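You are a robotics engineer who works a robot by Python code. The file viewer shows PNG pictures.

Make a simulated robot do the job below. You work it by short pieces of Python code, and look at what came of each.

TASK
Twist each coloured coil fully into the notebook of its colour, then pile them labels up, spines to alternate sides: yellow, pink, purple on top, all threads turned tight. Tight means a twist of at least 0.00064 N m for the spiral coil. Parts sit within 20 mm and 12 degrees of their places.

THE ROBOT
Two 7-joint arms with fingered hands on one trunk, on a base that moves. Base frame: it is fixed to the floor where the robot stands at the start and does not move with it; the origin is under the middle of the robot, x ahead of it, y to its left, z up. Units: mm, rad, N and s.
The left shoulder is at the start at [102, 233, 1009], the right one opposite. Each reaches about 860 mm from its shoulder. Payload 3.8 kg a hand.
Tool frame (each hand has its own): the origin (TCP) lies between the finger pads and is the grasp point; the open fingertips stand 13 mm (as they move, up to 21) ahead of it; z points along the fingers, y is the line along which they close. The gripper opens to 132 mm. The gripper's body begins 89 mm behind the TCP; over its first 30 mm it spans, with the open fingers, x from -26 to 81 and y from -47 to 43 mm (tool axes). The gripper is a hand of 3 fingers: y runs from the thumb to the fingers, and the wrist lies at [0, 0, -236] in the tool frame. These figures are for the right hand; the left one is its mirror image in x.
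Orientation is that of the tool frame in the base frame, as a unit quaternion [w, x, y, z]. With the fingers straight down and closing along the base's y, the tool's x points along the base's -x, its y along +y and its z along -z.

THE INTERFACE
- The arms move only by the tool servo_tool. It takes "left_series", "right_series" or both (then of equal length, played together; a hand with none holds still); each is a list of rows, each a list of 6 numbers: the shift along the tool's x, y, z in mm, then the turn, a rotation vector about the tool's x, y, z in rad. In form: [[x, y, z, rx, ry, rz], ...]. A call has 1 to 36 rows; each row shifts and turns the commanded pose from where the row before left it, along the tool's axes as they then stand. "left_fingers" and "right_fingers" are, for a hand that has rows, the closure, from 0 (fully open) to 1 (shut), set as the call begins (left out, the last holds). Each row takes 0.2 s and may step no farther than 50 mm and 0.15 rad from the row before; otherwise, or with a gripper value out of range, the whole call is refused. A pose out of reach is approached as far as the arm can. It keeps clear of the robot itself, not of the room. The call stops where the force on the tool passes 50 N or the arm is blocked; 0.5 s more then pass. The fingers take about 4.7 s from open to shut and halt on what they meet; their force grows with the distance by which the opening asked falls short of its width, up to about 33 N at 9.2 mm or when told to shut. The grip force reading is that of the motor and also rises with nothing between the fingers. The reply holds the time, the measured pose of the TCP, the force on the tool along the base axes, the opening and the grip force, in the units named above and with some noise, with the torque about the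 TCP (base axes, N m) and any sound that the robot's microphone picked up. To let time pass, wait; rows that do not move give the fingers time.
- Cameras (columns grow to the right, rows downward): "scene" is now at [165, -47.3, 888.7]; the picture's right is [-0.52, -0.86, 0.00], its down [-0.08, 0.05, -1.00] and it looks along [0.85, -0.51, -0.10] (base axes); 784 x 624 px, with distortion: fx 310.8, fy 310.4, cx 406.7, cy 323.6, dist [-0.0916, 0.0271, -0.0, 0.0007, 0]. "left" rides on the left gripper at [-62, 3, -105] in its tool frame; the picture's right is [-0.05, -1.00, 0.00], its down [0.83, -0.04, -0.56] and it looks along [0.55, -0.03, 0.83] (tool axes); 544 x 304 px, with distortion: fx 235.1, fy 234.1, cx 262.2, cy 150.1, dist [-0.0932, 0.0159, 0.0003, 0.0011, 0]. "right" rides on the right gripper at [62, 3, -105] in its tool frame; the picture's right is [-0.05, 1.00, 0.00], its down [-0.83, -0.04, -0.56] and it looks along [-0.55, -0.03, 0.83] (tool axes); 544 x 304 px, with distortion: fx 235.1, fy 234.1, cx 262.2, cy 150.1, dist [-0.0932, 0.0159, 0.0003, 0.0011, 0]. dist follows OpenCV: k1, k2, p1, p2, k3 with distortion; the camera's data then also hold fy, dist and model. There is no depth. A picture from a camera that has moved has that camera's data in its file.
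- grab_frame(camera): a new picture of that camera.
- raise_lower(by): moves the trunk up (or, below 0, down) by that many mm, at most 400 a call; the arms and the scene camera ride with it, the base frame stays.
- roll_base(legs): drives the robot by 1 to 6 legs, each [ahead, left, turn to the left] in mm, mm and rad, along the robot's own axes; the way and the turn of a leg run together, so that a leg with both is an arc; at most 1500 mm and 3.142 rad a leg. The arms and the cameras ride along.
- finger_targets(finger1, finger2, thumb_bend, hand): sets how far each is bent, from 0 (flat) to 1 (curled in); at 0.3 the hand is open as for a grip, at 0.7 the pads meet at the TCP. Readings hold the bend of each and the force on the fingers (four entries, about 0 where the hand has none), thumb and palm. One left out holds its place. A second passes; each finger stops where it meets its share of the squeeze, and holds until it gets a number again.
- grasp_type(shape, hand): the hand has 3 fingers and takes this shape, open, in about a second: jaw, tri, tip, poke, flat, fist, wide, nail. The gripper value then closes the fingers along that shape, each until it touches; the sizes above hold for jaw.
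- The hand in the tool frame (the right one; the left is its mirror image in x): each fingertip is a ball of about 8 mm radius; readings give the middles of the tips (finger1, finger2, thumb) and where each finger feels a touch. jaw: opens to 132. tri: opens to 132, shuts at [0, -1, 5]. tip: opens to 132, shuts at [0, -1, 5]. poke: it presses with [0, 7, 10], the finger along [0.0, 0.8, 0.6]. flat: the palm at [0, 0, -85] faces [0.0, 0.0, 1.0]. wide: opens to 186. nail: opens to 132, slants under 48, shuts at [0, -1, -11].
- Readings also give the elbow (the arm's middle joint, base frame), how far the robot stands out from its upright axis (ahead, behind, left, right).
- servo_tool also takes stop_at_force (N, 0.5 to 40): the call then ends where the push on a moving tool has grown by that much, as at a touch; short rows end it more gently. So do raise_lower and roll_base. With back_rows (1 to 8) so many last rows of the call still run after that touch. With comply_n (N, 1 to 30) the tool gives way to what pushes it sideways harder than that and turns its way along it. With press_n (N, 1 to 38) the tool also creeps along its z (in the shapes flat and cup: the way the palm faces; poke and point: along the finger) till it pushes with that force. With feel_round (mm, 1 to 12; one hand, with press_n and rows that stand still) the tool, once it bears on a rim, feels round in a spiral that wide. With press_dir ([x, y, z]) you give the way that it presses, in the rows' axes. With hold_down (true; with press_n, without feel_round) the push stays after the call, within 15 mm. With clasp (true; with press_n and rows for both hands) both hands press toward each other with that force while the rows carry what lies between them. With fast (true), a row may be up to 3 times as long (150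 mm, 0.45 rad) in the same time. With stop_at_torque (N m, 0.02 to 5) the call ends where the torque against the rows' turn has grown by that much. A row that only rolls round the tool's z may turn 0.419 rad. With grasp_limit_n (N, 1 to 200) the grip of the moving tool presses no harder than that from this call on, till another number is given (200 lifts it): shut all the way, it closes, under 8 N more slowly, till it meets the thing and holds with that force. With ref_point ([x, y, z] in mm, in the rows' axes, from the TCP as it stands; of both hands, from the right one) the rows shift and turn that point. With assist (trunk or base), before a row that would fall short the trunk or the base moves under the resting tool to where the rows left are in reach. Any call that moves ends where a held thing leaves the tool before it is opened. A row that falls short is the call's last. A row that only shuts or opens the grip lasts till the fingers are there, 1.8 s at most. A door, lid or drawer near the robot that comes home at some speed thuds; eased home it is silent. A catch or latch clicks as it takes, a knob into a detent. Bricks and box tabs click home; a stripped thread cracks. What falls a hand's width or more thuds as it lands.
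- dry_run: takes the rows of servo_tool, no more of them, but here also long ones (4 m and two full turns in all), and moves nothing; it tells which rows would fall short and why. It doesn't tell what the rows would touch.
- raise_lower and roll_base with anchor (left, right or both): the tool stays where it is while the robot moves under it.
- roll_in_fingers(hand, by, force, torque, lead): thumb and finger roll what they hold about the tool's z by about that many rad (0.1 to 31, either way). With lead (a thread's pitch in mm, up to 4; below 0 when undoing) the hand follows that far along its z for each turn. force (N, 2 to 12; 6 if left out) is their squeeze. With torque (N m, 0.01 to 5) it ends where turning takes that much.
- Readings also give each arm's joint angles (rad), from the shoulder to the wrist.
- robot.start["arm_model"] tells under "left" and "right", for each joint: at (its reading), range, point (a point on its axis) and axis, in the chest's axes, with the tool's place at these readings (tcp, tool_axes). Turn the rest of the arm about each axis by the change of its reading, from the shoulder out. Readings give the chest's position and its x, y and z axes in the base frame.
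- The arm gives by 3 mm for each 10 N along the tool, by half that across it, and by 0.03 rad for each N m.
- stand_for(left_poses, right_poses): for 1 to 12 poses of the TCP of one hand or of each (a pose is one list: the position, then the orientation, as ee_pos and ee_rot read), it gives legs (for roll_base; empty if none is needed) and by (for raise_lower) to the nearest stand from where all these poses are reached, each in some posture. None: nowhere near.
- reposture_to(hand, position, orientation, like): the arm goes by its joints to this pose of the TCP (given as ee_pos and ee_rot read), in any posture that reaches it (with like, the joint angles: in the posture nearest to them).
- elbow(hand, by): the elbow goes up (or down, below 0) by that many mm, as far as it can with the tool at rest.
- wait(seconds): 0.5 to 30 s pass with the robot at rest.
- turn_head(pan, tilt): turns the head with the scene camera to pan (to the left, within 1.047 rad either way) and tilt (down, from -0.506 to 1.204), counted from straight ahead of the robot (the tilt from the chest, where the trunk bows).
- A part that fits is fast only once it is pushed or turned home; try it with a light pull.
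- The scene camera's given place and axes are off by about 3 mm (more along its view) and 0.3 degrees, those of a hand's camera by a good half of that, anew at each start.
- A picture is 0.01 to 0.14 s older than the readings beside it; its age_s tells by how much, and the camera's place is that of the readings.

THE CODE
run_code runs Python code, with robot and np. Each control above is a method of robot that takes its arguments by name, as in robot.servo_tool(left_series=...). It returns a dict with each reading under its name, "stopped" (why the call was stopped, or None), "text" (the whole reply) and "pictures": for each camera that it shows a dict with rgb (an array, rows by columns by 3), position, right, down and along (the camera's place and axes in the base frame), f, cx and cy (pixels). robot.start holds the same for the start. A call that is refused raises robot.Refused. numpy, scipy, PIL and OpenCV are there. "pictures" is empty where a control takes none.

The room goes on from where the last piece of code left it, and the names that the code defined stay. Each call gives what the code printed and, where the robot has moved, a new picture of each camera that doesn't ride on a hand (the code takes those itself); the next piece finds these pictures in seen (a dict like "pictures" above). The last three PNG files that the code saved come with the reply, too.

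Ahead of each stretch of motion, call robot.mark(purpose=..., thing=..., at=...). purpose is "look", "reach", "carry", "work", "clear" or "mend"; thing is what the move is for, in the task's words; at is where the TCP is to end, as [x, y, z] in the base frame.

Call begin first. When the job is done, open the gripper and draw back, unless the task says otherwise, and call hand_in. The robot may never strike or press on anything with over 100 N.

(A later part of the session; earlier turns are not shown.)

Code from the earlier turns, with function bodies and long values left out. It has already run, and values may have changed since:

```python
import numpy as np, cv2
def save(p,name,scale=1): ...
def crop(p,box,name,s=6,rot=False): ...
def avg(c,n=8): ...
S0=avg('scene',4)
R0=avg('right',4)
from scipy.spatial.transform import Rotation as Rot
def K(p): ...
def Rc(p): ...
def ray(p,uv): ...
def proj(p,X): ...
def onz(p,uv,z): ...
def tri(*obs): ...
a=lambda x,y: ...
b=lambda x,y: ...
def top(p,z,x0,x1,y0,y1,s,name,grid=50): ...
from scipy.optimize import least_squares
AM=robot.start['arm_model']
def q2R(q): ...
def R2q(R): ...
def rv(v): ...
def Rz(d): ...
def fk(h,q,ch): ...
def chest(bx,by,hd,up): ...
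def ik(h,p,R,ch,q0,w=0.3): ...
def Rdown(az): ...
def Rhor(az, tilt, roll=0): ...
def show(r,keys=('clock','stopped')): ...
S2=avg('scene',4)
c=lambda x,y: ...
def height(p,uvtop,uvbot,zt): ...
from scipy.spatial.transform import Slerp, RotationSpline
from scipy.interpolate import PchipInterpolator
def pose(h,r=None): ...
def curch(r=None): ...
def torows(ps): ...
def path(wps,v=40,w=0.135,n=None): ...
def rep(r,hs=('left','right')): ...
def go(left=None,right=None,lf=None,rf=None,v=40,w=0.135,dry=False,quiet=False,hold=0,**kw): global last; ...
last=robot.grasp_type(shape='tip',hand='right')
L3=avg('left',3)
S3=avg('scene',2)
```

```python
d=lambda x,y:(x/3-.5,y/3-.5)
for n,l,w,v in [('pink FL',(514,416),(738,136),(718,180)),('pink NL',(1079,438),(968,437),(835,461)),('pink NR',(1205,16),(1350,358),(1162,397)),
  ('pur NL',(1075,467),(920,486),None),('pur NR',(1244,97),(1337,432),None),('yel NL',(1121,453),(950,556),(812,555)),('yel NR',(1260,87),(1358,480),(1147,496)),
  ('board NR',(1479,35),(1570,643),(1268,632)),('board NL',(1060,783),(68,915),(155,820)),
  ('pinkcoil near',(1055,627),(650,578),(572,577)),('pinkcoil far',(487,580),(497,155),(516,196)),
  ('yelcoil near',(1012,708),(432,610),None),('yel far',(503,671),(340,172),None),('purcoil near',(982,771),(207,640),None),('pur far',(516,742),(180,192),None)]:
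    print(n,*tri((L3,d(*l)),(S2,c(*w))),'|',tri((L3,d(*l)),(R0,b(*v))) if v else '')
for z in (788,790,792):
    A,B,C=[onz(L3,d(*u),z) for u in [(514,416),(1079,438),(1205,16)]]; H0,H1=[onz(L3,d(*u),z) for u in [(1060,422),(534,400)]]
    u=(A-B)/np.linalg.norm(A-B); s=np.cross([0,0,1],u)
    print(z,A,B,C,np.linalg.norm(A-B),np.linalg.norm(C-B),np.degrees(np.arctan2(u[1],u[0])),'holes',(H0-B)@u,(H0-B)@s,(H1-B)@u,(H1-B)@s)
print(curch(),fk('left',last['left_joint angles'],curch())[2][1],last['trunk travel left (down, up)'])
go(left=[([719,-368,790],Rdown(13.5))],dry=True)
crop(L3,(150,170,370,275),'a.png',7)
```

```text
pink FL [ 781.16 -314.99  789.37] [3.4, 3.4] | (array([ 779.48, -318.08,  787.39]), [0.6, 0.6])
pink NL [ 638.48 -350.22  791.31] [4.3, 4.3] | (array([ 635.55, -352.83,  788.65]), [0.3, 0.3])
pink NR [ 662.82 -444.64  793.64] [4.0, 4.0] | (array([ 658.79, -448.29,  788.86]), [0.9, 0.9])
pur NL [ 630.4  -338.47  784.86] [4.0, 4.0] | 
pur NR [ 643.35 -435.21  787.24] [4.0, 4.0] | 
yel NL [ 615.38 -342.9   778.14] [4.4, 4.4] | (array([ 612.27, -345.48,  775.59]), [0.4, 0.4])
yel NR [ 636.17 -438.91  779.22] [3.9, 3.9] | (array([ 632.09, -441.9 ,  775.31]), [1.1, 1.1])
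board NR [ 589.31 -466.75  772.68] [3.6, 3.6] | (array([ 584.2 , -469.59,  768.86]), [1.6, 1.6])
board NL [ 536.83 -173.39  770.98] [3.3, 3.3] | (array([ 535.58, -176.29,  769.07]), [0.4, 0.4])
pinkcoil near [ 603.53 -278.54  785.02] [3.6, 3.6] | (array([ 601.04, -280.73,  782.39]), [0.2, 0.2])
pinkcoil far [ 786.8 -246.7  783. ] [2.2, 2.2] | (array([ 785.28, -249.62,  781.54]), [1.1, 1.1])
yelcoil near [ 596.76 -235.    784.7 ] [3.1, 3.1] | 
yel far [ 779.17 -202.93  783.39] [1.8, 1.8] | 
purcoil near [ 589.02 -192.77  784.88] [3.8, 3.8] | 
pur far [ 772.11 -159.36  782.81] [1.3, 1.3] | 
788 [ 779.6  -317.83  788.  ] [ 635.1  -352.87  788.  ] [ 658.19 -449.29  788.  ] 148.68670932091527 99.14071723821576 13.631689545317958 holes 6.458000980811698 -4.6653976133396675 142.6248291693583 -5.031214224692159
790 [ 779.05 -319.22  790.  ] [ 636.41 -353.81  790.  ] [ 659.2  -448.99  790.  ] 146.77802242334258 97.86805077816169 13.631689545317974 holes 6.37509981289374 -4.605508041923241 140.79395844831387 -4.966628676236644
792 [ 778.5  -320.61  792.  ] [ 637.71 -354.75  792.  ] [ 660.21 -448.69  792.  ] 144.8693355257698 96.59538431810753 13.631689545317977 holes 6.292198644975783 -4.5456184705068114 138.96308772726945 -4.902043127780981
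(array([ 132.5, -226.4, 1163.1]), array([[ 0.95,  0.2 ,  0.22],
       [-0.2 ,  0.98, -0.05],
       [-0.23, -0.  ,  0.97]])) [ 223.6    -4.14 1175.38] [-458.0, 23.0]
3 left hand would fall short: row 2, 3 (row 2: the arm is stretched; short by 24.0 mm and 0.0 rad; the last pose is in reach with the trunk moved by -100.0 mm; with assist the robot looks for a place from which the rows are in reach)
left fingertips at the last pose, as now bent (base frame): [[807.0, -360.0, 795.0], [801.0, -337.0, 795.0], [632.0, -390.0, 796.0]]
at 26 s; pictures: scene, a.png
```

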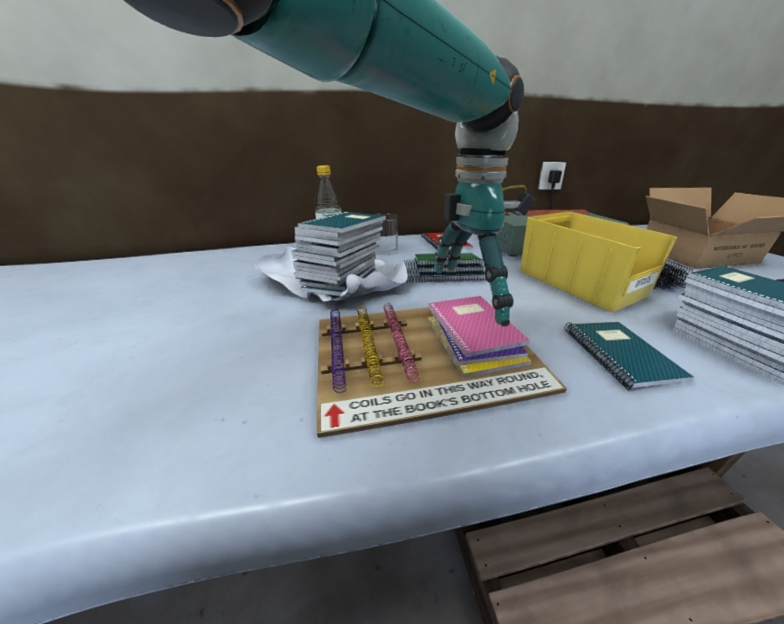

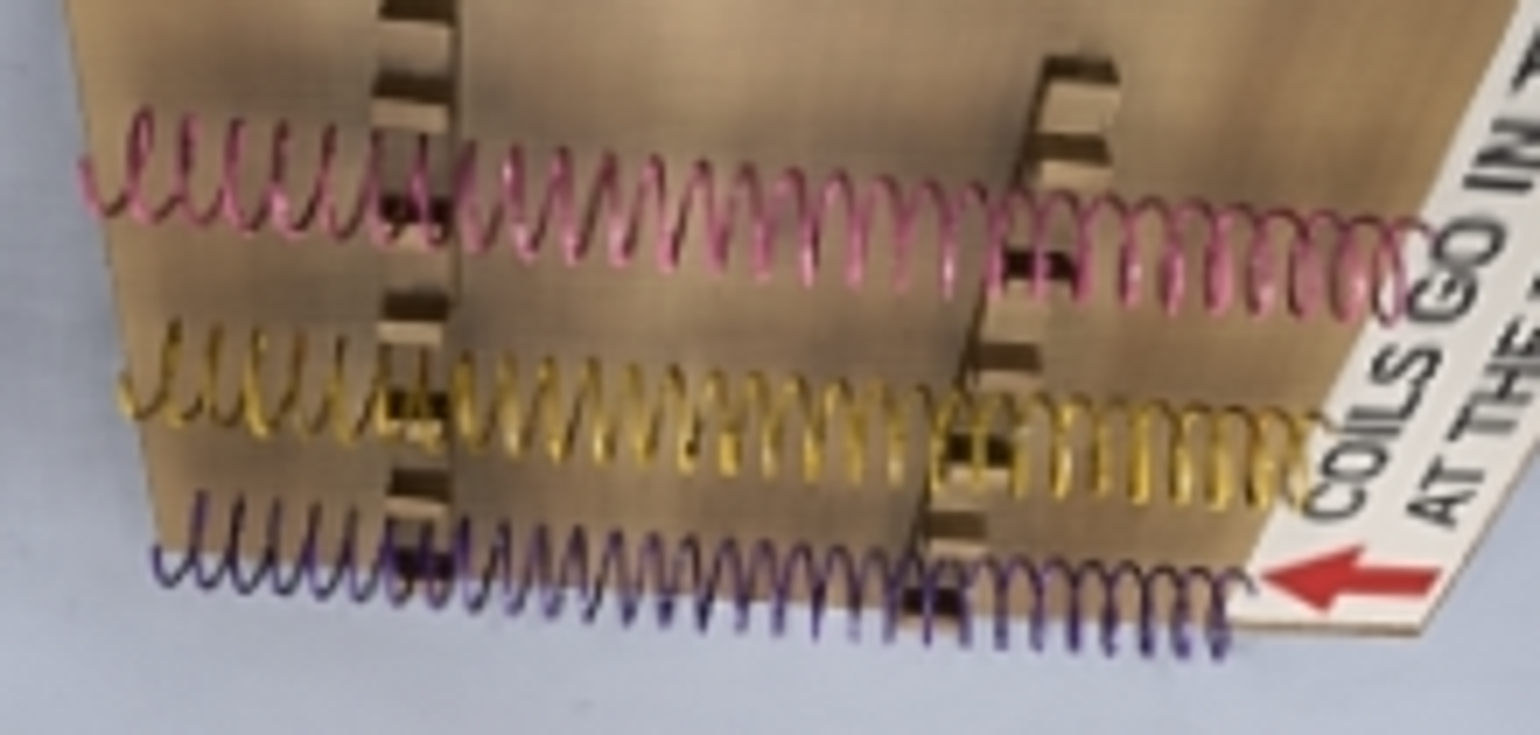

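```python
qL=np.array(last['left_joint angles']); qR=np.array(last['right_joint angles'])
def thr(c,az,s):  # coil-hand TCP for book centre c, s mm before the bottom edge
    u=Rz(az)@[1,0,0]; sp=np.cross([0,0,1],u); return np.array(c,float)-u*(74+s)+sp*45
for dx,dy in [(50,-20),(70,-20)]:
    ch=(curch()[0]+[dx,dy,0],curch()[1]); print('---',dx,dy)
    for n,p,R in [('pick',[718,-376,789],Rdown(13)),('pickY',[693,-372,776],Rdown(11)),('hold',[600,-130,870],Rdown(80)),('tmp',[590,60,780],Rdown(9)),('tmp2',[590,-60,780],Rdown(189))]:
        q,e,m=ik('left',np.array(p,float),R,ch,qL); print('L',n,q,round(e,1),round(m,2),fk('left',q,ch)[2][3])
    L=[('coilP',[610,-279,783],Rhor(10,18)),('coilV',[596,-193,783],Rhor(10,18))]
    for az in (60,80,95):
        L+=[('th%d %d'%(az,s),thr([600,-130,870],az,s),Rhor(az,0)) for s in (175,30)]
    for n,p,R in L:
        q,e,m=ik('right',np.array(p,float),R,ch,np.array([0.5,0.6,-0.6,1.9,2.0,-0.8 if n[0]=='t' else .9,-0.3])); print('R',n,np.array(p),q,round(e,1),round(m,2),fk('right',q,ch)[2][3])
```

```text
--- 50 -20
L pick [ 1.6   0.27 -1.43  0.88 -1.64  1.32 -1.77] 0.0 0.67 [ 571.71 -126.24 1100.79]
L pickY [ 1.53  0.31 -1.36  1.03 -1.76  1.35 -1.71] 0.0 0.66 [ 572.73 -107.32 1082.74]
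L hold [ 1.49  1.21 -1.39  2.14 -1.67  1.34 -0.27] 0.0 0.37 [ 543.55  155.05 1177.13]
L tmp [ 0.83  1.58 -1.09  2.09 -1.81  1.09 -1.98] 0.0 0.42 [ 425.55  264.14 1160.35]
L tmp2 [ 1.27  1.31 -1.48  2.12 -1.88  1.15  1.53] 0.0 0.39 [ 510.11  196.82 1146.91]
R coilP [ 610 -279  783] [ 0.28  0.21 -0.92  1.87  2.36  0.8  -0.58] 0.0 0.5 [ 182.75 -534.17  838.37]
R coilV [ 596 -193  783] [ 0.25 -0.02 -1.    1.71  2.18  0.83 -0.56] 0.0 0.39 [ 181.34 -459.35  836.49]
R th60 175 [ 436.53 -323.14  870.  ] [ 0.02  0.83 -0.67  2.2   2.3  -0.37 -0.29] 0.0 0.31 [  83.91 -704.27  927.34]
R th60 30 [ 509.03 -197.57  870.  ] [ 0.33  0.49 -0.89  2.02  1.4  -0.21  0.55] 0.0 0.49 [ 189.43 -623.14  864.89]
R th80 175 [ 512.45 -367.4   870.  ] [ 0.34  0.71 -0.46  1.77  2.27 -1.02 -0.05] 0.0 0.6 [ 189.14 -691.49  907.07]
R th80 30 [ 537.62 -224.61  870.  ] [ 0.51  0.49 -0.72  1.75  2.06 -0.73  0.07] 0.0 0.76 [ 252.58 -629.77  881.12]
R th95 175 [ 576.87 -381.97  870.  ] [ 0.68  0.53 -0.42  1.26  2.23 -1.49 -0.07] 0.0 0.52 [ 303.47 -649.3   914.15]
R th95 30 [ 564.24 -237.53  870.  ] [ 0.7   0.39 -0.63  1.42  2.15 -1.16 -0.  ] 0.0 0.72 [ 316.18 -601.62  895.86]
--- 70 -20
L pick [ 1.59  0.31 -1.43  1.01 -1.67  1.32 -1.68] 0.0 0.68 [ 595.82 -113.68 1101.09]
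L pickY [ 1.6   0.35 -1.52  1.14 -1.65  1.26 -1.61] 0.0 0.74 [ 599.54 -103.23 1104.53]
L hold [ 1.47  1.21 -1.37  2.21 -1.7   1.36 -0.21] 0.0 0.3 [ 561.03  158.89 1173.24]
L tmp [ 0.91  1.63 -1.23  2.16 -1.84  1.03 -1.92] 0.0 0.35 [ 442.86  265.32 1176.49]
L tmp2 [ 1.33  1.33 -1.58  2.19 -1.91  1.11  1.61] 0.0 0.32 [ 530.76  196.88 1157.38]
R coilP [ 610 -279  783] [ 0.23  0.22 -0.93  1.91  2.32  0.8  -0.58] 0.0 0.54 [ 184.46 -535.74  837.73]
R coilV [ 596 -193  783] [ 0.2  -0.01 -1.02  1.75  2.14  0.83 -0.56] 0.0 0.4 [ 181.9  -459.76  835.62]
R th60 175 [ 436.53 -323.14  870.  ] [-0.03  0.86 -0.68  2.23  2.35 -0.36 -0.38] 0.0 0.28 [  88.83 -707.75  935.83]
R th60 30 [ 509.03 -197.57  870.  ] [ 0.28  0.5  -0.9   2.07  1.34 -0.21  0.58] 0.0 0.45 [ 191.04 -624.59  864.26]
R th80 175 [ 512.45 -367.4   870.  ] [ 0.3   0.75 -0.48  1.83  2.29 -0.99 -0.08] 0.0 0.57 [ 193.33 -700.96  913.64]
R th80 30 [ 537.62 -224.61  870.  ] [ 0.47  0.51 -0.73  1.82  2.03 -0.71  0.09] 0.0 0.7 [ 255.88 -634.49  878.7 ]
R th95 175 [ 576.87 -381.97  870.  ] [ 0.62  0.57 -0.43  1.36  2.25 -1.45 -0.06] 0.0 0.55 [ 304.42 -659.9   911.42]
R th95 30 [ 564.24 -237.53  870.  ] [ 0.65  0.42 -0.64  1.5   2.13 -1.13  0.01] 0.0 0.73 [ 320.08 -610.27  891.12]
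at 26 s; pictures: none, as the robot has not moved
```

```python
robot.mark(purpose='reach',thing='pink notebook',at=[717.5,-376.4,788])
last=robot.roll_base(legs=[[58,-8,0]],anchor='left'); print(last['stopped'],last['robot x, y, heading'],last['left_ee_pos'])
Rg=Rdown(13.6)@rv([np.radians(1.0),0,0])
print(Rg@[0,84,-1])
go(left=[([717.6,-376.4,795],Rg)],lf=0.18,v=20)
L4=avg('left',2); S4=avg('scene',2)
save(L4,'a.png',3); crop(S4,(410,260,630,440),'b.png',6)
A,B=onz(L3,d(514,416),788.6),onz(L3,d(1079,438),788.6); print((proj(L4,[A,B])+.5)*3)
```

```text
stopped in leg 1: the robot was blocked (the scanner: something stands in the base's way); the commanded pose is now the measured one [131.1, -229.3, -0.2] [719.2, -367.5, 838.7]
[81.65 19.75 -0.47]
t 29.0 stopped: None ['left hand out of reach, approached as far as the arm can: row 2 (row 2: the arm is stretched; short by 8.0 mm and 0.0 rad)', "left joints allow a turn about the tool's z of: [0.873, -5.236]", 'stops so far: 1']
  left ee_pos: [717.1, -367.8, 823.3]; ee_rot: [0.0, 0.619, 0.785, -0.001]; wrist_force: [-0.6, 0.0, 0.8]; moment: [-0.02, 0.01, 0.01]; opening: 156.3; grip_force: 7.2; shape: wide; bend: [0.23, 0.23, 0.23]; finger forces: [0.0, 0.0, 0.0, 0.0, 0.1, 0.1]; fingertips: [[-11.9, 82.4, -1.5], [12.1, 82.4, -1.1], [0.0, -80.7, -0.3]]; joint angles: [1.709, -0.047, -1.295, 0.106, -1.618, 1.386, -2.217]; elbow: [470.8, -203.5, 1114.2]
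[[ 483.21  448.47]
 [1091.39  471.69]]
at 29 s; pictures: scene, a.png, b.png
```

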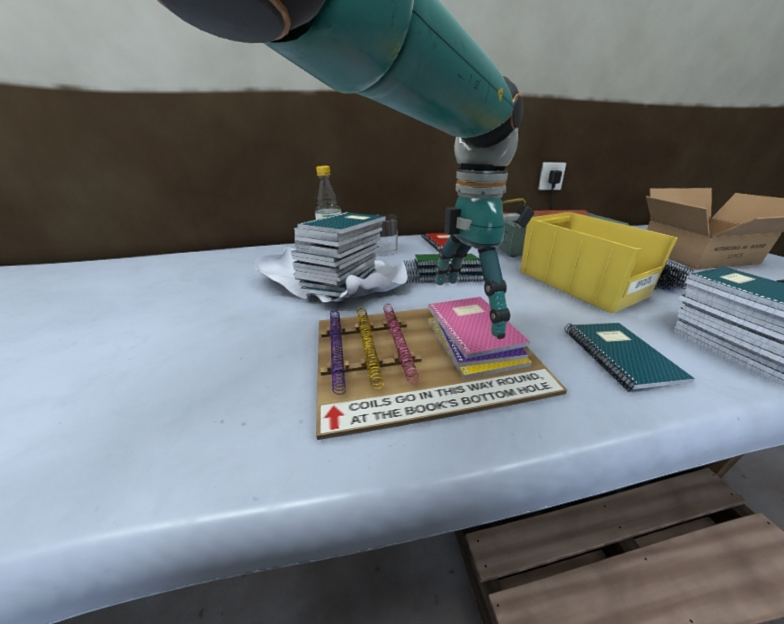

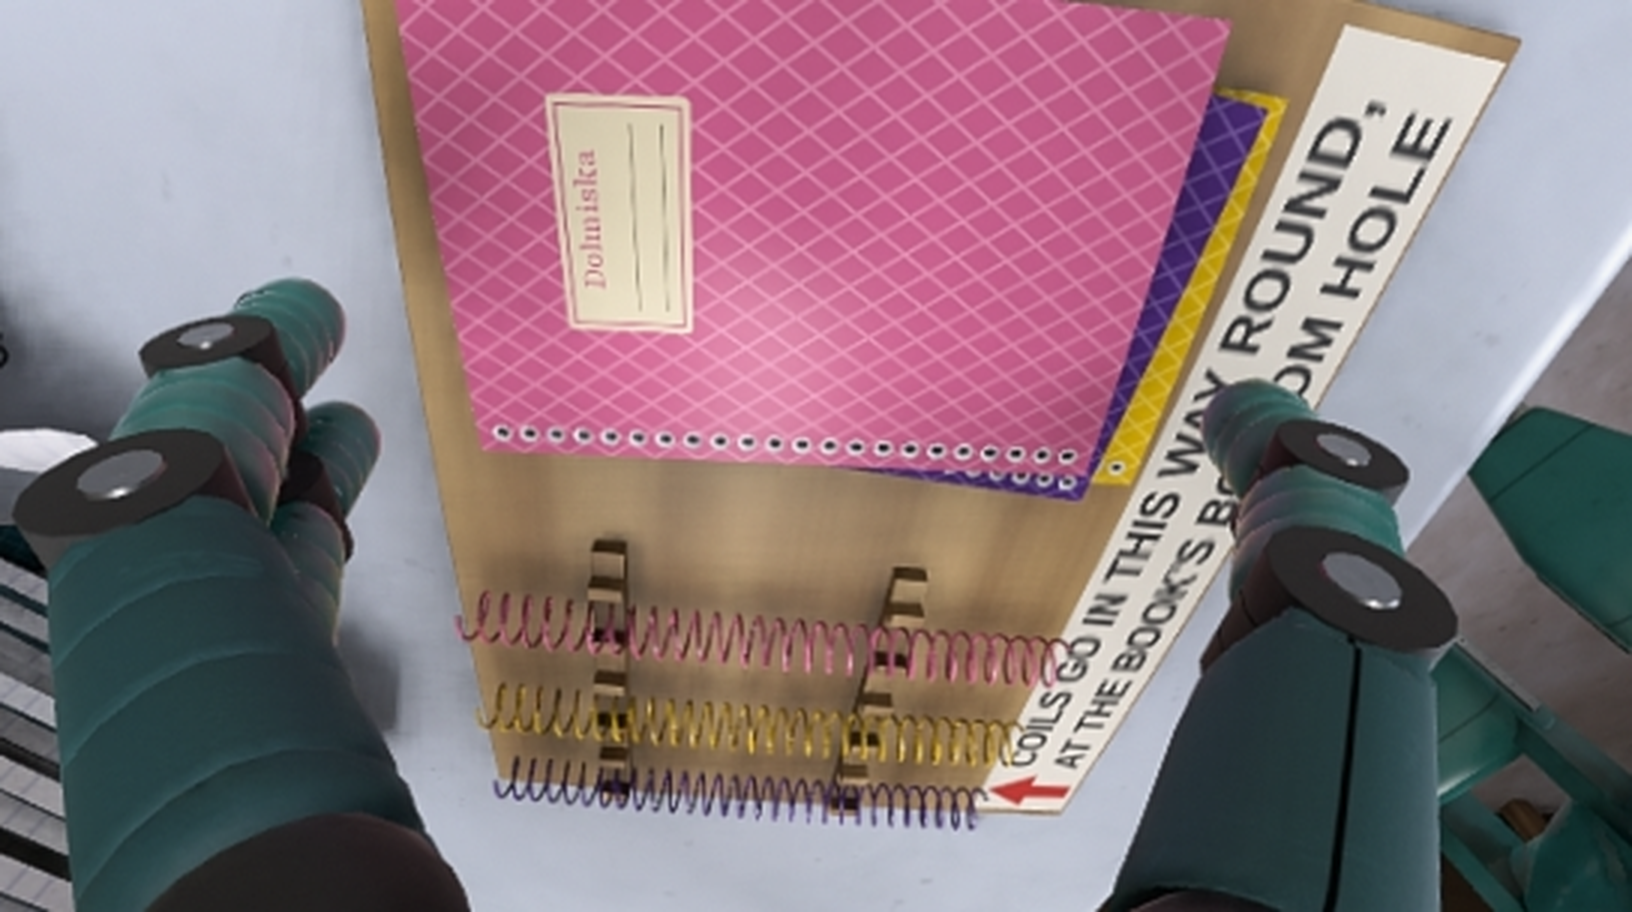

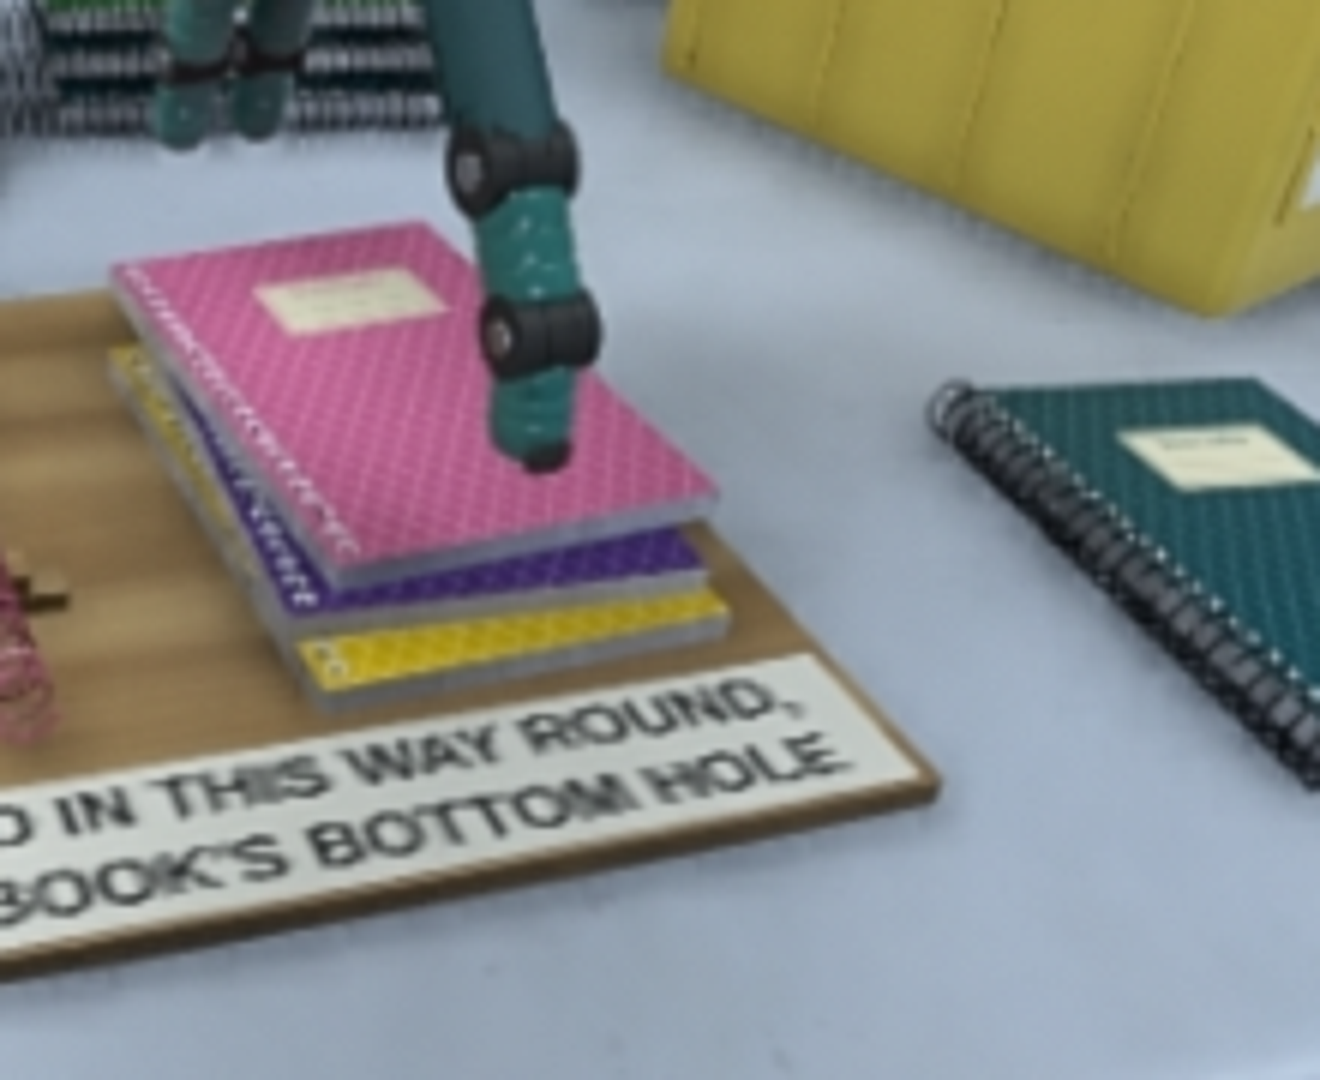

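```python
last=robot.roll_base(legs=[[0,0,-0.2]],anchor='left'); rep(last,['left']); print(last['robot x, y, heading'],last['chest position'])
go(left=[([717.6,-376.4,786],Rg)],dry=True)
```

```text
t 29.9 stopped: None ['stops so far: 1', 'cut short: leg 1']
  left ee_pos: [718.3, -370.3, 822.9]; ee_rot: [0.0, 0.62, 0.784, -0.001]; wrist_force: [-0.8, 0.2, 0.4]; moment: [-0.02, 0.02, -0.02]; opening: 152.9; grip_force: 0.0; shape: wide; bend: [0.21, 0.21, 0.14]; finger forces: [0.0, 0.0, 0.0, 0.0, 0.0, 0.1]; fingertips: [[-11.8, 83.4, -0.7], [12.1, 84.1, -0.8], [-0.2, -85.3, -1.9]]; joint angles: [1.717, -0.075, -1.293, 0.026, -1.607, 1.382, -2.26]; elbow: [470.2, -217.1, 1118.1]
[128.0, -227.7, -0.215] [134.2, -227.4, 1162.8]
2 left hand would fall short: row 1, 2 (row 1: the arm is stretched; short by 9.0 mm and 0.0 rad; the last pose is in reach with the trunk moved by -100.0 mm; with assist the robot looks for a place from which the rows are in reach)
left fingertips at the last pose, as now bent (base frame): [[802.0, -368.0, 786.0], [796.0, -344.0, 786.0], [635.0, -396.0, 790.0]]
at 30 s; pictures: scene
```

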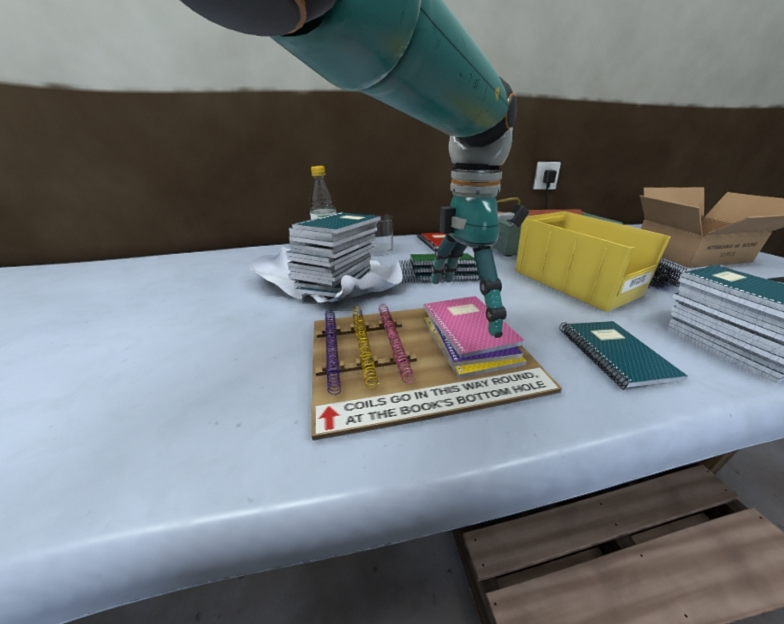

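```python
print(last['text'][:400])
robot.mark(purpose='mend',thing='pink notebook',at=[698,-360,832])
go(left=[([698,-360,832],Rg)])
last=robot.roll_base(legs=[[0,0,-0.2]],anchor='left'); rep(last,['left']); print(last['robot x, y, heading'],last['chest position'])
go(left=[([717.6,-376.4,786],Rg)],dry=True)
```

```text
clock: 29.9
left_ee_pos: [718.3, -370.3, 822.9]
left_ee_rot: [0.0, 0.62, 0.784, -0.001]
left_wrist_force: [-0.8, 0.2, 0.4]
left_moment: [-0.02, 0.02, -0.02]
left_opening: 152.9
left_grip_force: 0.0
left_shape: wide
left_bend: [0.21, 0.21, 0.14]
left_finger forces: [0.0, 0.0, 0.0, 0.0, 0.0, 0.1]
left_fingertips: [[-11.8, 83.4, -0.7], [12.1, 84.1, -0.8], [-0.2, -85.3, -1.9]]
left_joint angles: [1.71
t 30.2 stopped: None ['left hand out of reach, approached as far as the arm can: row 1 (row 1: joint 4 at its end (1 is at the shoulder); short by 12.0 mm and 0.0 rad)', "left joints allow a turn about the tool's z of: [0.873, -5.236]", 'stops so far: 1']
  left ee_pos: [718.1, -370.2, 823.0]; ee_rot: [0.0, 0.62, 0.784, -0.001]; wrist_force: [-0.1, 0.1, 0.3]; moment: [0.01, -0.03, -0.02]; opening: 153.0; grip_force: 0.0; shape: wide; bend: [0.21, 0.21, 0.14]; finger forces: [0.1, 0.0, 0.0, 0.0, 0.0, 0.1]; fingertips: [[-11.8, 83.4, -0.7], [12.1, 84.1, -0.8], [-0.2, -85.3, -1.9]]; joint angles: [1.717, -0.073, -1.293, 0.026, -1.607, 1.382, -2.26]; elbow: [468.2, -213.4, 1117.5]
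t 30.8 stopped: None ['stops so far: 1', 'cut short: leg 1']
  left ee_pos: [719.3, -369.8, 824.3]; ee_rot: [-0.003, 0.62, 0.785, -0.004]; wrist_force: [-0.7, 0.2, -0.3]; moment: [0.0, -0.03, 0.01]; opening: 153.0; grip_force: 0.0; shape: wide; bend: [0.21, 0.21, 0.14]; finger forces: [0.0, 0.0, 0.1, 0.1, 0.0, 0.1]; fingertips: [[-11.8, 83.4, -0.7], [12.1, 84.1, -0.8], [-0.2, -85.3, -1.9]]; joint angles: [1.71, -0.051, -1.293, 0.059, -1.607, 1.391, -2.243]; elbow: [470.6, -211.7, 1118.3]
[128.0, -227.7, -0.222] [133.9, -227.7, 1162.9]
2 left hand would fall short: row 1, 2 (row 1: the arm is stretched; short by 10.0 mm and 0.0 rad; the last pose is in reach with the trunk moved by -100.0 mm; with assist the robot looks for a place from which the rows are in reach)
left fingertips at the last pose, as now bent (base frame): [[801.0, -369.0, 785.0], [796.0, -345.0, 785.0], [634.0, -397.0, 789.0]]
at 31 s; pictures: scene
```

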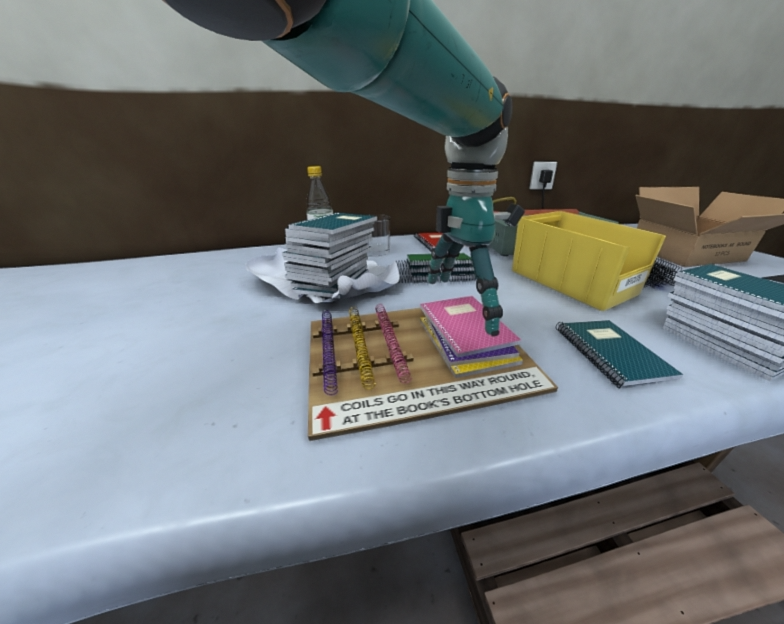

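```python
def ik3(h,p,R,ch,q0,fix=(2,)):
    q0=np.array(q0,float); rg=np.array(AM[h]['range'])
    def f(q):
        pp,RR,_=fk(h,q,ch); return np.r_[pp-p,200*cv2.Rodrigues(RR@R.T)[0].ravel(),[5*(q[i]-q0[i]) for i in fix]]
    s=least_squares(f,np.clip(q0,rg[:,0]+1e-3,rg[:,1]-1e-3),bounds=(rg[:,0],rg[:,1])); return s.x,np.linalg.norm(s.fun[:6])
def jpath(h,q1,n=6):
    q0=np.array(last[h+'_joint angles'])
    for s in np.linspace(0,1,n):
        p,R,pts=fk(h,q0+s*(q1-q0),curch()); print(round(s,2),p,'z',R[:,2],'x',R[:,0],'elb',pts[3])
bp=np.array([128,-227.7,0]); pt=bp+Rz(11.46)@(np.array([717.6,-376.4,835])-bp); Rt=Rz(11.46)@Rg
q1,e=ik3('left',pt,Rt,curch(),[1.6,0.3,-1.29,0.8,-1.6,1.38,-1.8]); print(pt,q1,e); jpath('left',q1)
```

```text
[ 735.39 -256.29  835.  ] [ 1.56  0.55 -1.29  0.97 -1.65  1.43 -1.74] 2.604892696897332e-13
0.0 [ 717.67 -370.29  822.1 ] z [-0.01 -0.   -1.  ] x [-0.23  0.97  0.  ] elb [ 472.7  -212.33 1115.42]
0.2 [ 730.52 -355.    823.68] z [-0.02 -0.01 -1.  ] x [-0.27  0.96 -0.01] elb [ 496.42 -180.1  1114.84]
0.4 [ 739.13 -335.42  825.88] z [-0.02 -0.02 -1.  ] x [-0.31  0.95 -0.01] elb [ 515.99 -145.12 1114.56]
0.6 [ 743.04 -312.06  828.56] z [-0.02 -0.02 -1.  ] x [-0.35  0.94 -0.01] elb [ 531.14 -107.98 1114.84]
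0.8 [ 741.88 -285.48  831.62] z [-0.02 -0.01 -1.  ] x [-0.39  0.92 -0.01] elb [ 541.66  -69.3  1115.94]
1.0 [ 735.39 -256.29  835.  ] z [-0.02 -0.01 -1.  ] x [-0.42  0.91  0.  ] elb [ 547.43  -29.71 1118.12]
at 31 s; pictures: none, as the robot has not moved
```

```python
pt=np.array([698,-350,835.])
q1,e=ik3('left',pt,Rg,curch(),[1.6,0.3,-1.29,0.8,-1.6,1.38,-1.8]); print(q1,e); jpath('left',q1,4)
last=robot.reposture_to(hand='left',position=list(pt),orientation=R2q(Rg),like=[float(x) for x in q1]); rep(last,['left'])
if not last['stopped'] and last['left_joint angles'][3]>0.5:
    last=robot.roll_base(legs=[[0,0,-0.19]],anchor='left'); rep(last,['left']); print(last['robot x, y, heading'],last['chest position'])
    go(left=[([717.6,-376.4,786],Rg)],dry=True)
```

```text
[ 1.62  0.31 -1.29  0.82 -1.67  1.44 -1.85] 1.6991528014447646e-05
0.0 [ 717.67 -370.29  822.1 ] z [-0.01 -0.   -1.  ] x [-0.23  0.97  0.  ] elb [ 472.7  -212.33 1115.42]
0.33 [ 717.49 -370.26  825.08] z [-0.02 -0.01 -1.  ] x [-0.23  0.97 -0.  ] elb [ 496.6  -179.87 1115.  ]
0.67 [ 710.98 -363.4   829.54] z [-0.02 -0.01 -1.  ] x [-0.23  0.97 -0.  ] elb [ 516.29 -144.64 1114.89]
1.0 [ 698. -350.  835.] z [-0.02 -0.   -1.  ] x [-0.24  0.97 -0.  ] elb [ 531.5  -107.21 1115.35]
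t 32.8 stopped: None ['stops so far: 1']
  left ee_pos: [698.0, -350.2, 836.2]; ee_rot: [-0.005, 0.62, 0.785, -0.009]; wrist_force: [0.7, 0.7, -0.3]; moment: [0.02, 0.02, 0.01]; opening: 153.0; grip_force: 0.0; shape: wide; bend: [0.21, 0.21, 0.13]; finger forces: [0.0, 0.0, 0.1, 0.0, 0.0, 0.0]; fingertips: [[-11.8, 83.4, -0.7], [12.1, 84.1, -0.8], [-0.2, -85.3, -1.9]]; joint angles: [1.625, 0.316, -1.314, 0.819, -1.648, 1.424, -1.855]; elbow: [530.4, -107.1, 1119.2]
t 34.9 stopped: None ['stops so far: 1']
  left ee_pos: [697.5, -349.9, 836.5]; ee_rot: [-0.005, 0.618, 0.786, -0.009]; wrist_force: [0.1, -0.6, -1.0]; moment: [0.0, -0.01, 0.01]; opening: 153.0; grip_force: 0.0; shape: wide; bend: [0.21, 0.21, 0.13]; finger forces: [0.1, 0.0, 0.0, 0.1, 0.0, 0.1]; fingertips: [[-11.8, 83.4, -0.7], [12.1, 84.1, -0.8], [-0.2, -85.3, -1.9]]; joint angles: [1.531, 0.651, -1.307, 1.183, -1.649, 1.412, -1.644]; elbow: [588.2, -74.9, 1122.0]
[133.5, -226.5, -0.412] [133.9, -228.0, 1162.9]
3 every row is in reach
left fingertips at the last pose, as now bent (base frame): [[803.0, -367.0, 784.0], [797.0, -344.0, 784.0], [636.0, -395.0, 788.0]]
at 35 s; pictures: scene
```

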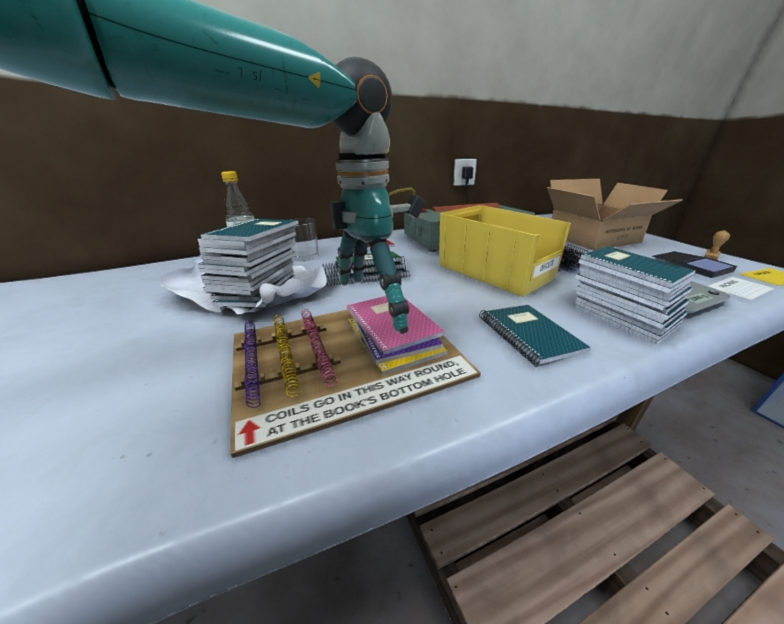

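```python
robot.mark(purpose='reach',thing='pink notebook',at=[718.4,-376.2,788])
def tips(h,r=None):
    r=r or last; p,R=pose(h,r); return np.array([p+R@np.array(t) for t in r[h+'_fingertips']])
go(left=[([716,-373,815],Rg),([718.4,-376.2,799],Rg)],v=20)
print(tips('left'))
L4=avg('left',2); S4=avg('scene',2)
save(L4,'a.png',3); crop(S4,(320,260,500,400),'b.png',7)
print((proj(L4,[A,B])+.5)*3); u=(A-B)/np.linalg.norm(A-B); print((tips('left')-B)@u)
```

```text
t 36.0 stopped: None ["left joints allow a turn about the tool's z of: [1.222, -4.712]", 'stops so far: 1']
  left ee_pos: [719.8, -374.7, 798.5]; ee_rot: [-0.006, 0.618, 0.786, -0.009]; wrist_force: [0.4, 0.5, 0.3]; moment: [0.02, 0.01, 0.01]; opening: 153.0; grip_force: 0.0; shape: wide; bend: [0.21, 0.21, 0.13]; finger forces: [0.0, 0.0, 0.0, 0.0, 0.0, 0.0]; fingertips: [[-11.8, 83.4, -0.7], [12.1, 84.1, -0.8], [-0.2, -85.3, -1.9]]; joint angles: [1.524, 0.478, -1.321, 0.866, -1.656, 1.361, -1.796]; elbow: [566.4, -125.0, 1103.7]
[[ 803.63 -366.49  797.42]
 [ 798.67 -343.1   797.47]
 [ 637.01 -395.    802.24]]
[[ 446.43  539.91]
 [1114.11  558.58]]
[160.25 160.95  -8.39]
at 36 s; pictures: scene, a.png, b.png
```

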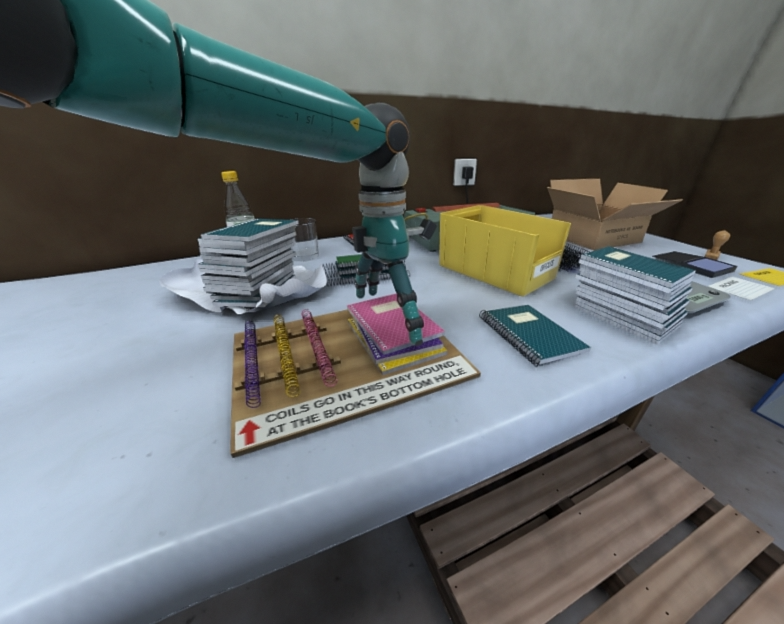

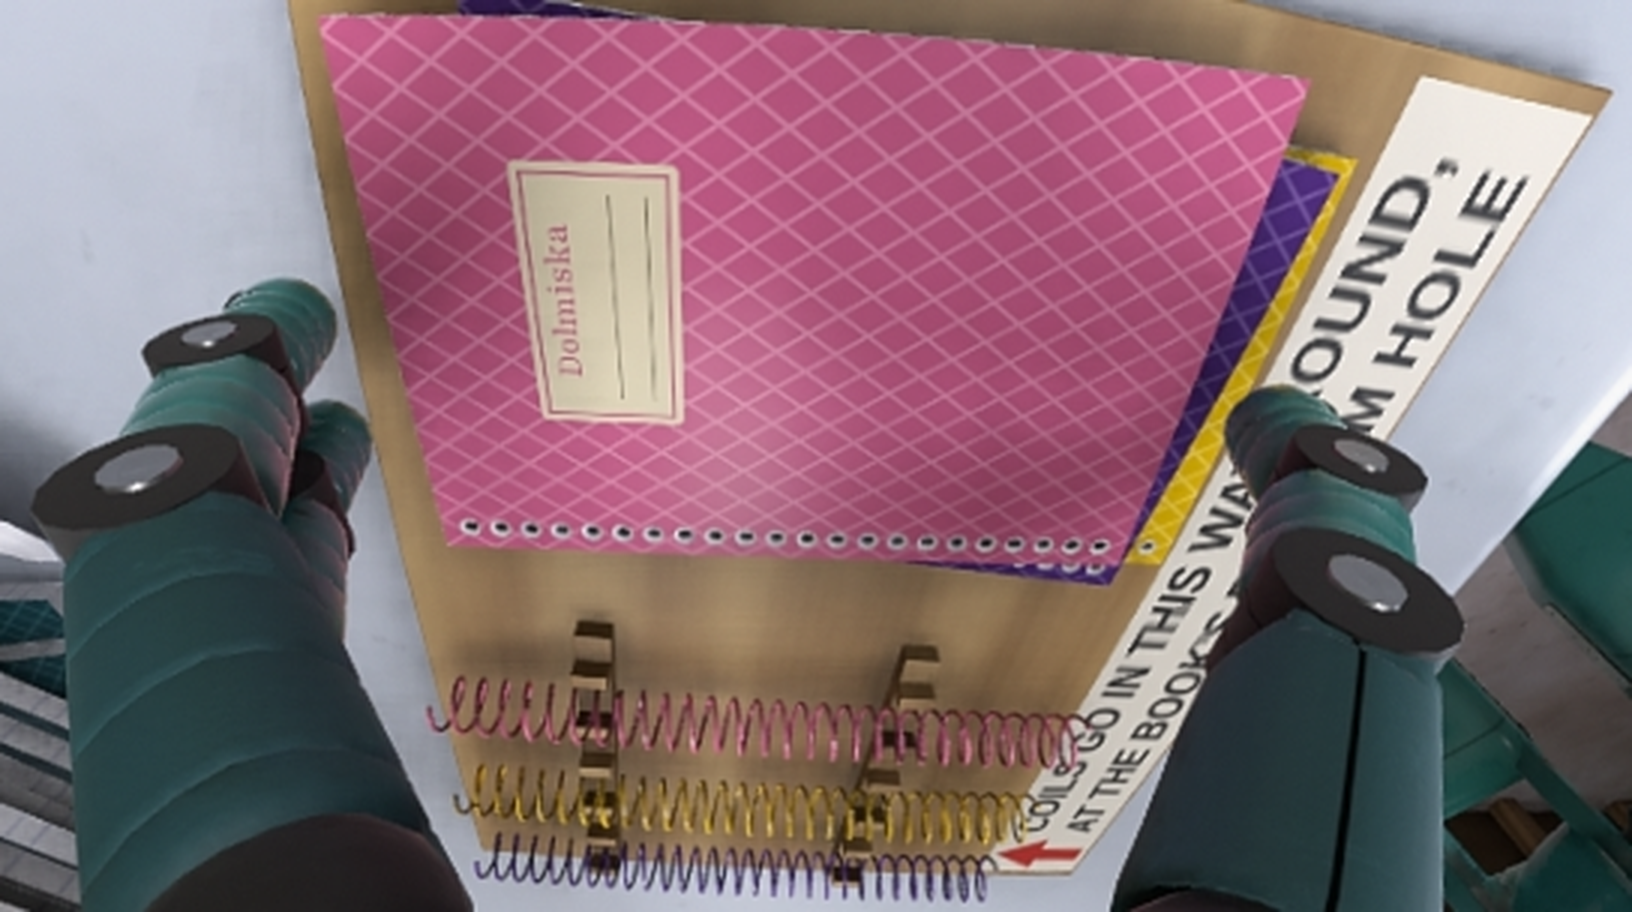

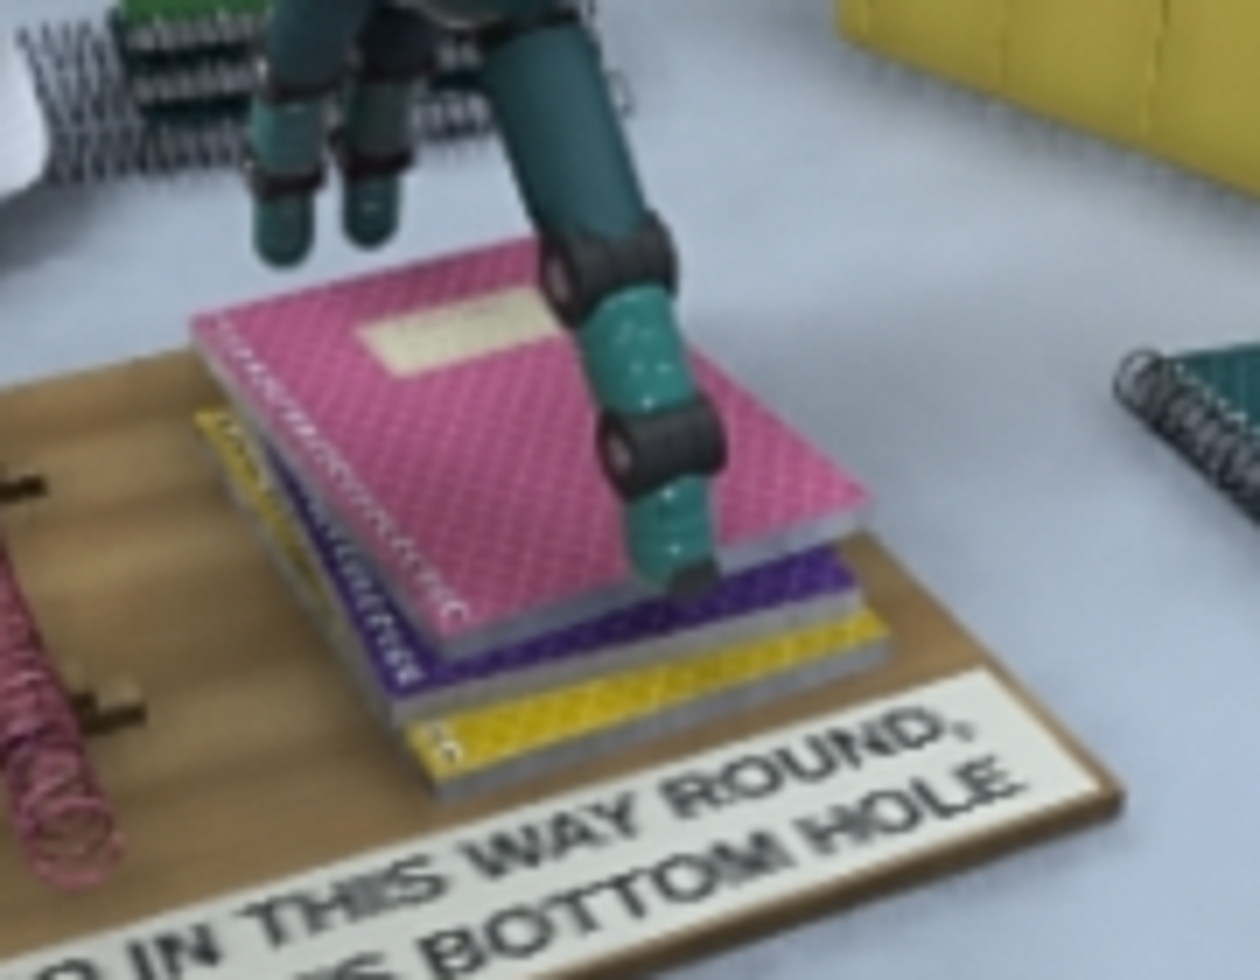

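```python
def lin(h,dp,n,R1=None,hold=0,f=None,**kw):
    global last
    p,R=pose(h); R1=R if R1 is None else R1
    sl=Slerp([0,1],Rot.from_matrix([R,R1])); s=np.linspace(0,1,n+1)
    rows=torows([(p+np.array(dp,float)*t,sl(t).as_matrix()) for t in s])+[[0]*6]*hold
    a_={h+'_series':rows}
    if f is not None: a_[h+'_fingers']=f
    last=robot.servo_tool(**a_,**kw); rep(last,[h]); return last
p,R=pose('left'); Rg=Rdown(13.6)@rv([np.radians(0.8),0,0])
ps=[(p,R),(p-1.5*u+[0,0,-4],Rg),(p-1.6*u+[0,0,-7],Rg),(p-1.6*u+[0,0,-9],Rg)]+[(p-1.6*u+[0,0,-9-0.8*i],Rg) for i in range(1,8)]
last=robot.servo_tool(left_series=torows(ps),stop_at_force=2); rep(last,['left']); print(tips('left'),(tips('left')-B)@u)
L4=avg('left',1); S4=avg('scene',1)
save(L4,'a.png',3); crop(S4,(320,260,500,400),'b.png',7)
```

```text
t 38.2 stopped: stopped in row 8 (left hand): the force on the tool changed by as much as was asked; the commanded pose now lies on the row's line, as far along as the tool got ["left joints allow a turn about the tool's z of: [1.222, -4.712]", 'stops so far: 1', "stopped in row 8 (left hand): the force on the tool changed by as much as was asked; the commanded pose now lies on the row's line, as far along as the tool got"]
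  left ee_pos: [716.6, -375.4, 785.0]; ee_rot: [-0.004, 0.617, 0.787, -0.004]; wrist_force: [0.2, -0.1, 1.6]; moment: [-0.04, 0.14, 0.05]; opening: 151.6; grip_force: 0.1; shape: wide; bend: [0.21, 0.21, 0.17]; finger forces: [0.0, 0.0, 0.0, 0.0, 1.5, 0.0]; fingertips: [[-11.8, 83.4, -0.7], [12.1, 84.1, -0.8], [0.3, -86.1, -2.2]]; touch: [-, -, [-0.9, -84.2, 4.6]]; joint angles: [1.51, 0.466, -1.333, 0.86, -1.67, 1.342, -1.789]; elbow: [567.7, -128.3, 1094.0]
[[ 800.41 -366.95  784.75]
 [ 795.39 -343.58  784.87]
 [ 632.95 -395.65  788.17]] [157.02 157.64 -12.49]
at 38 s; pictures: scene, a.png, b.png
```

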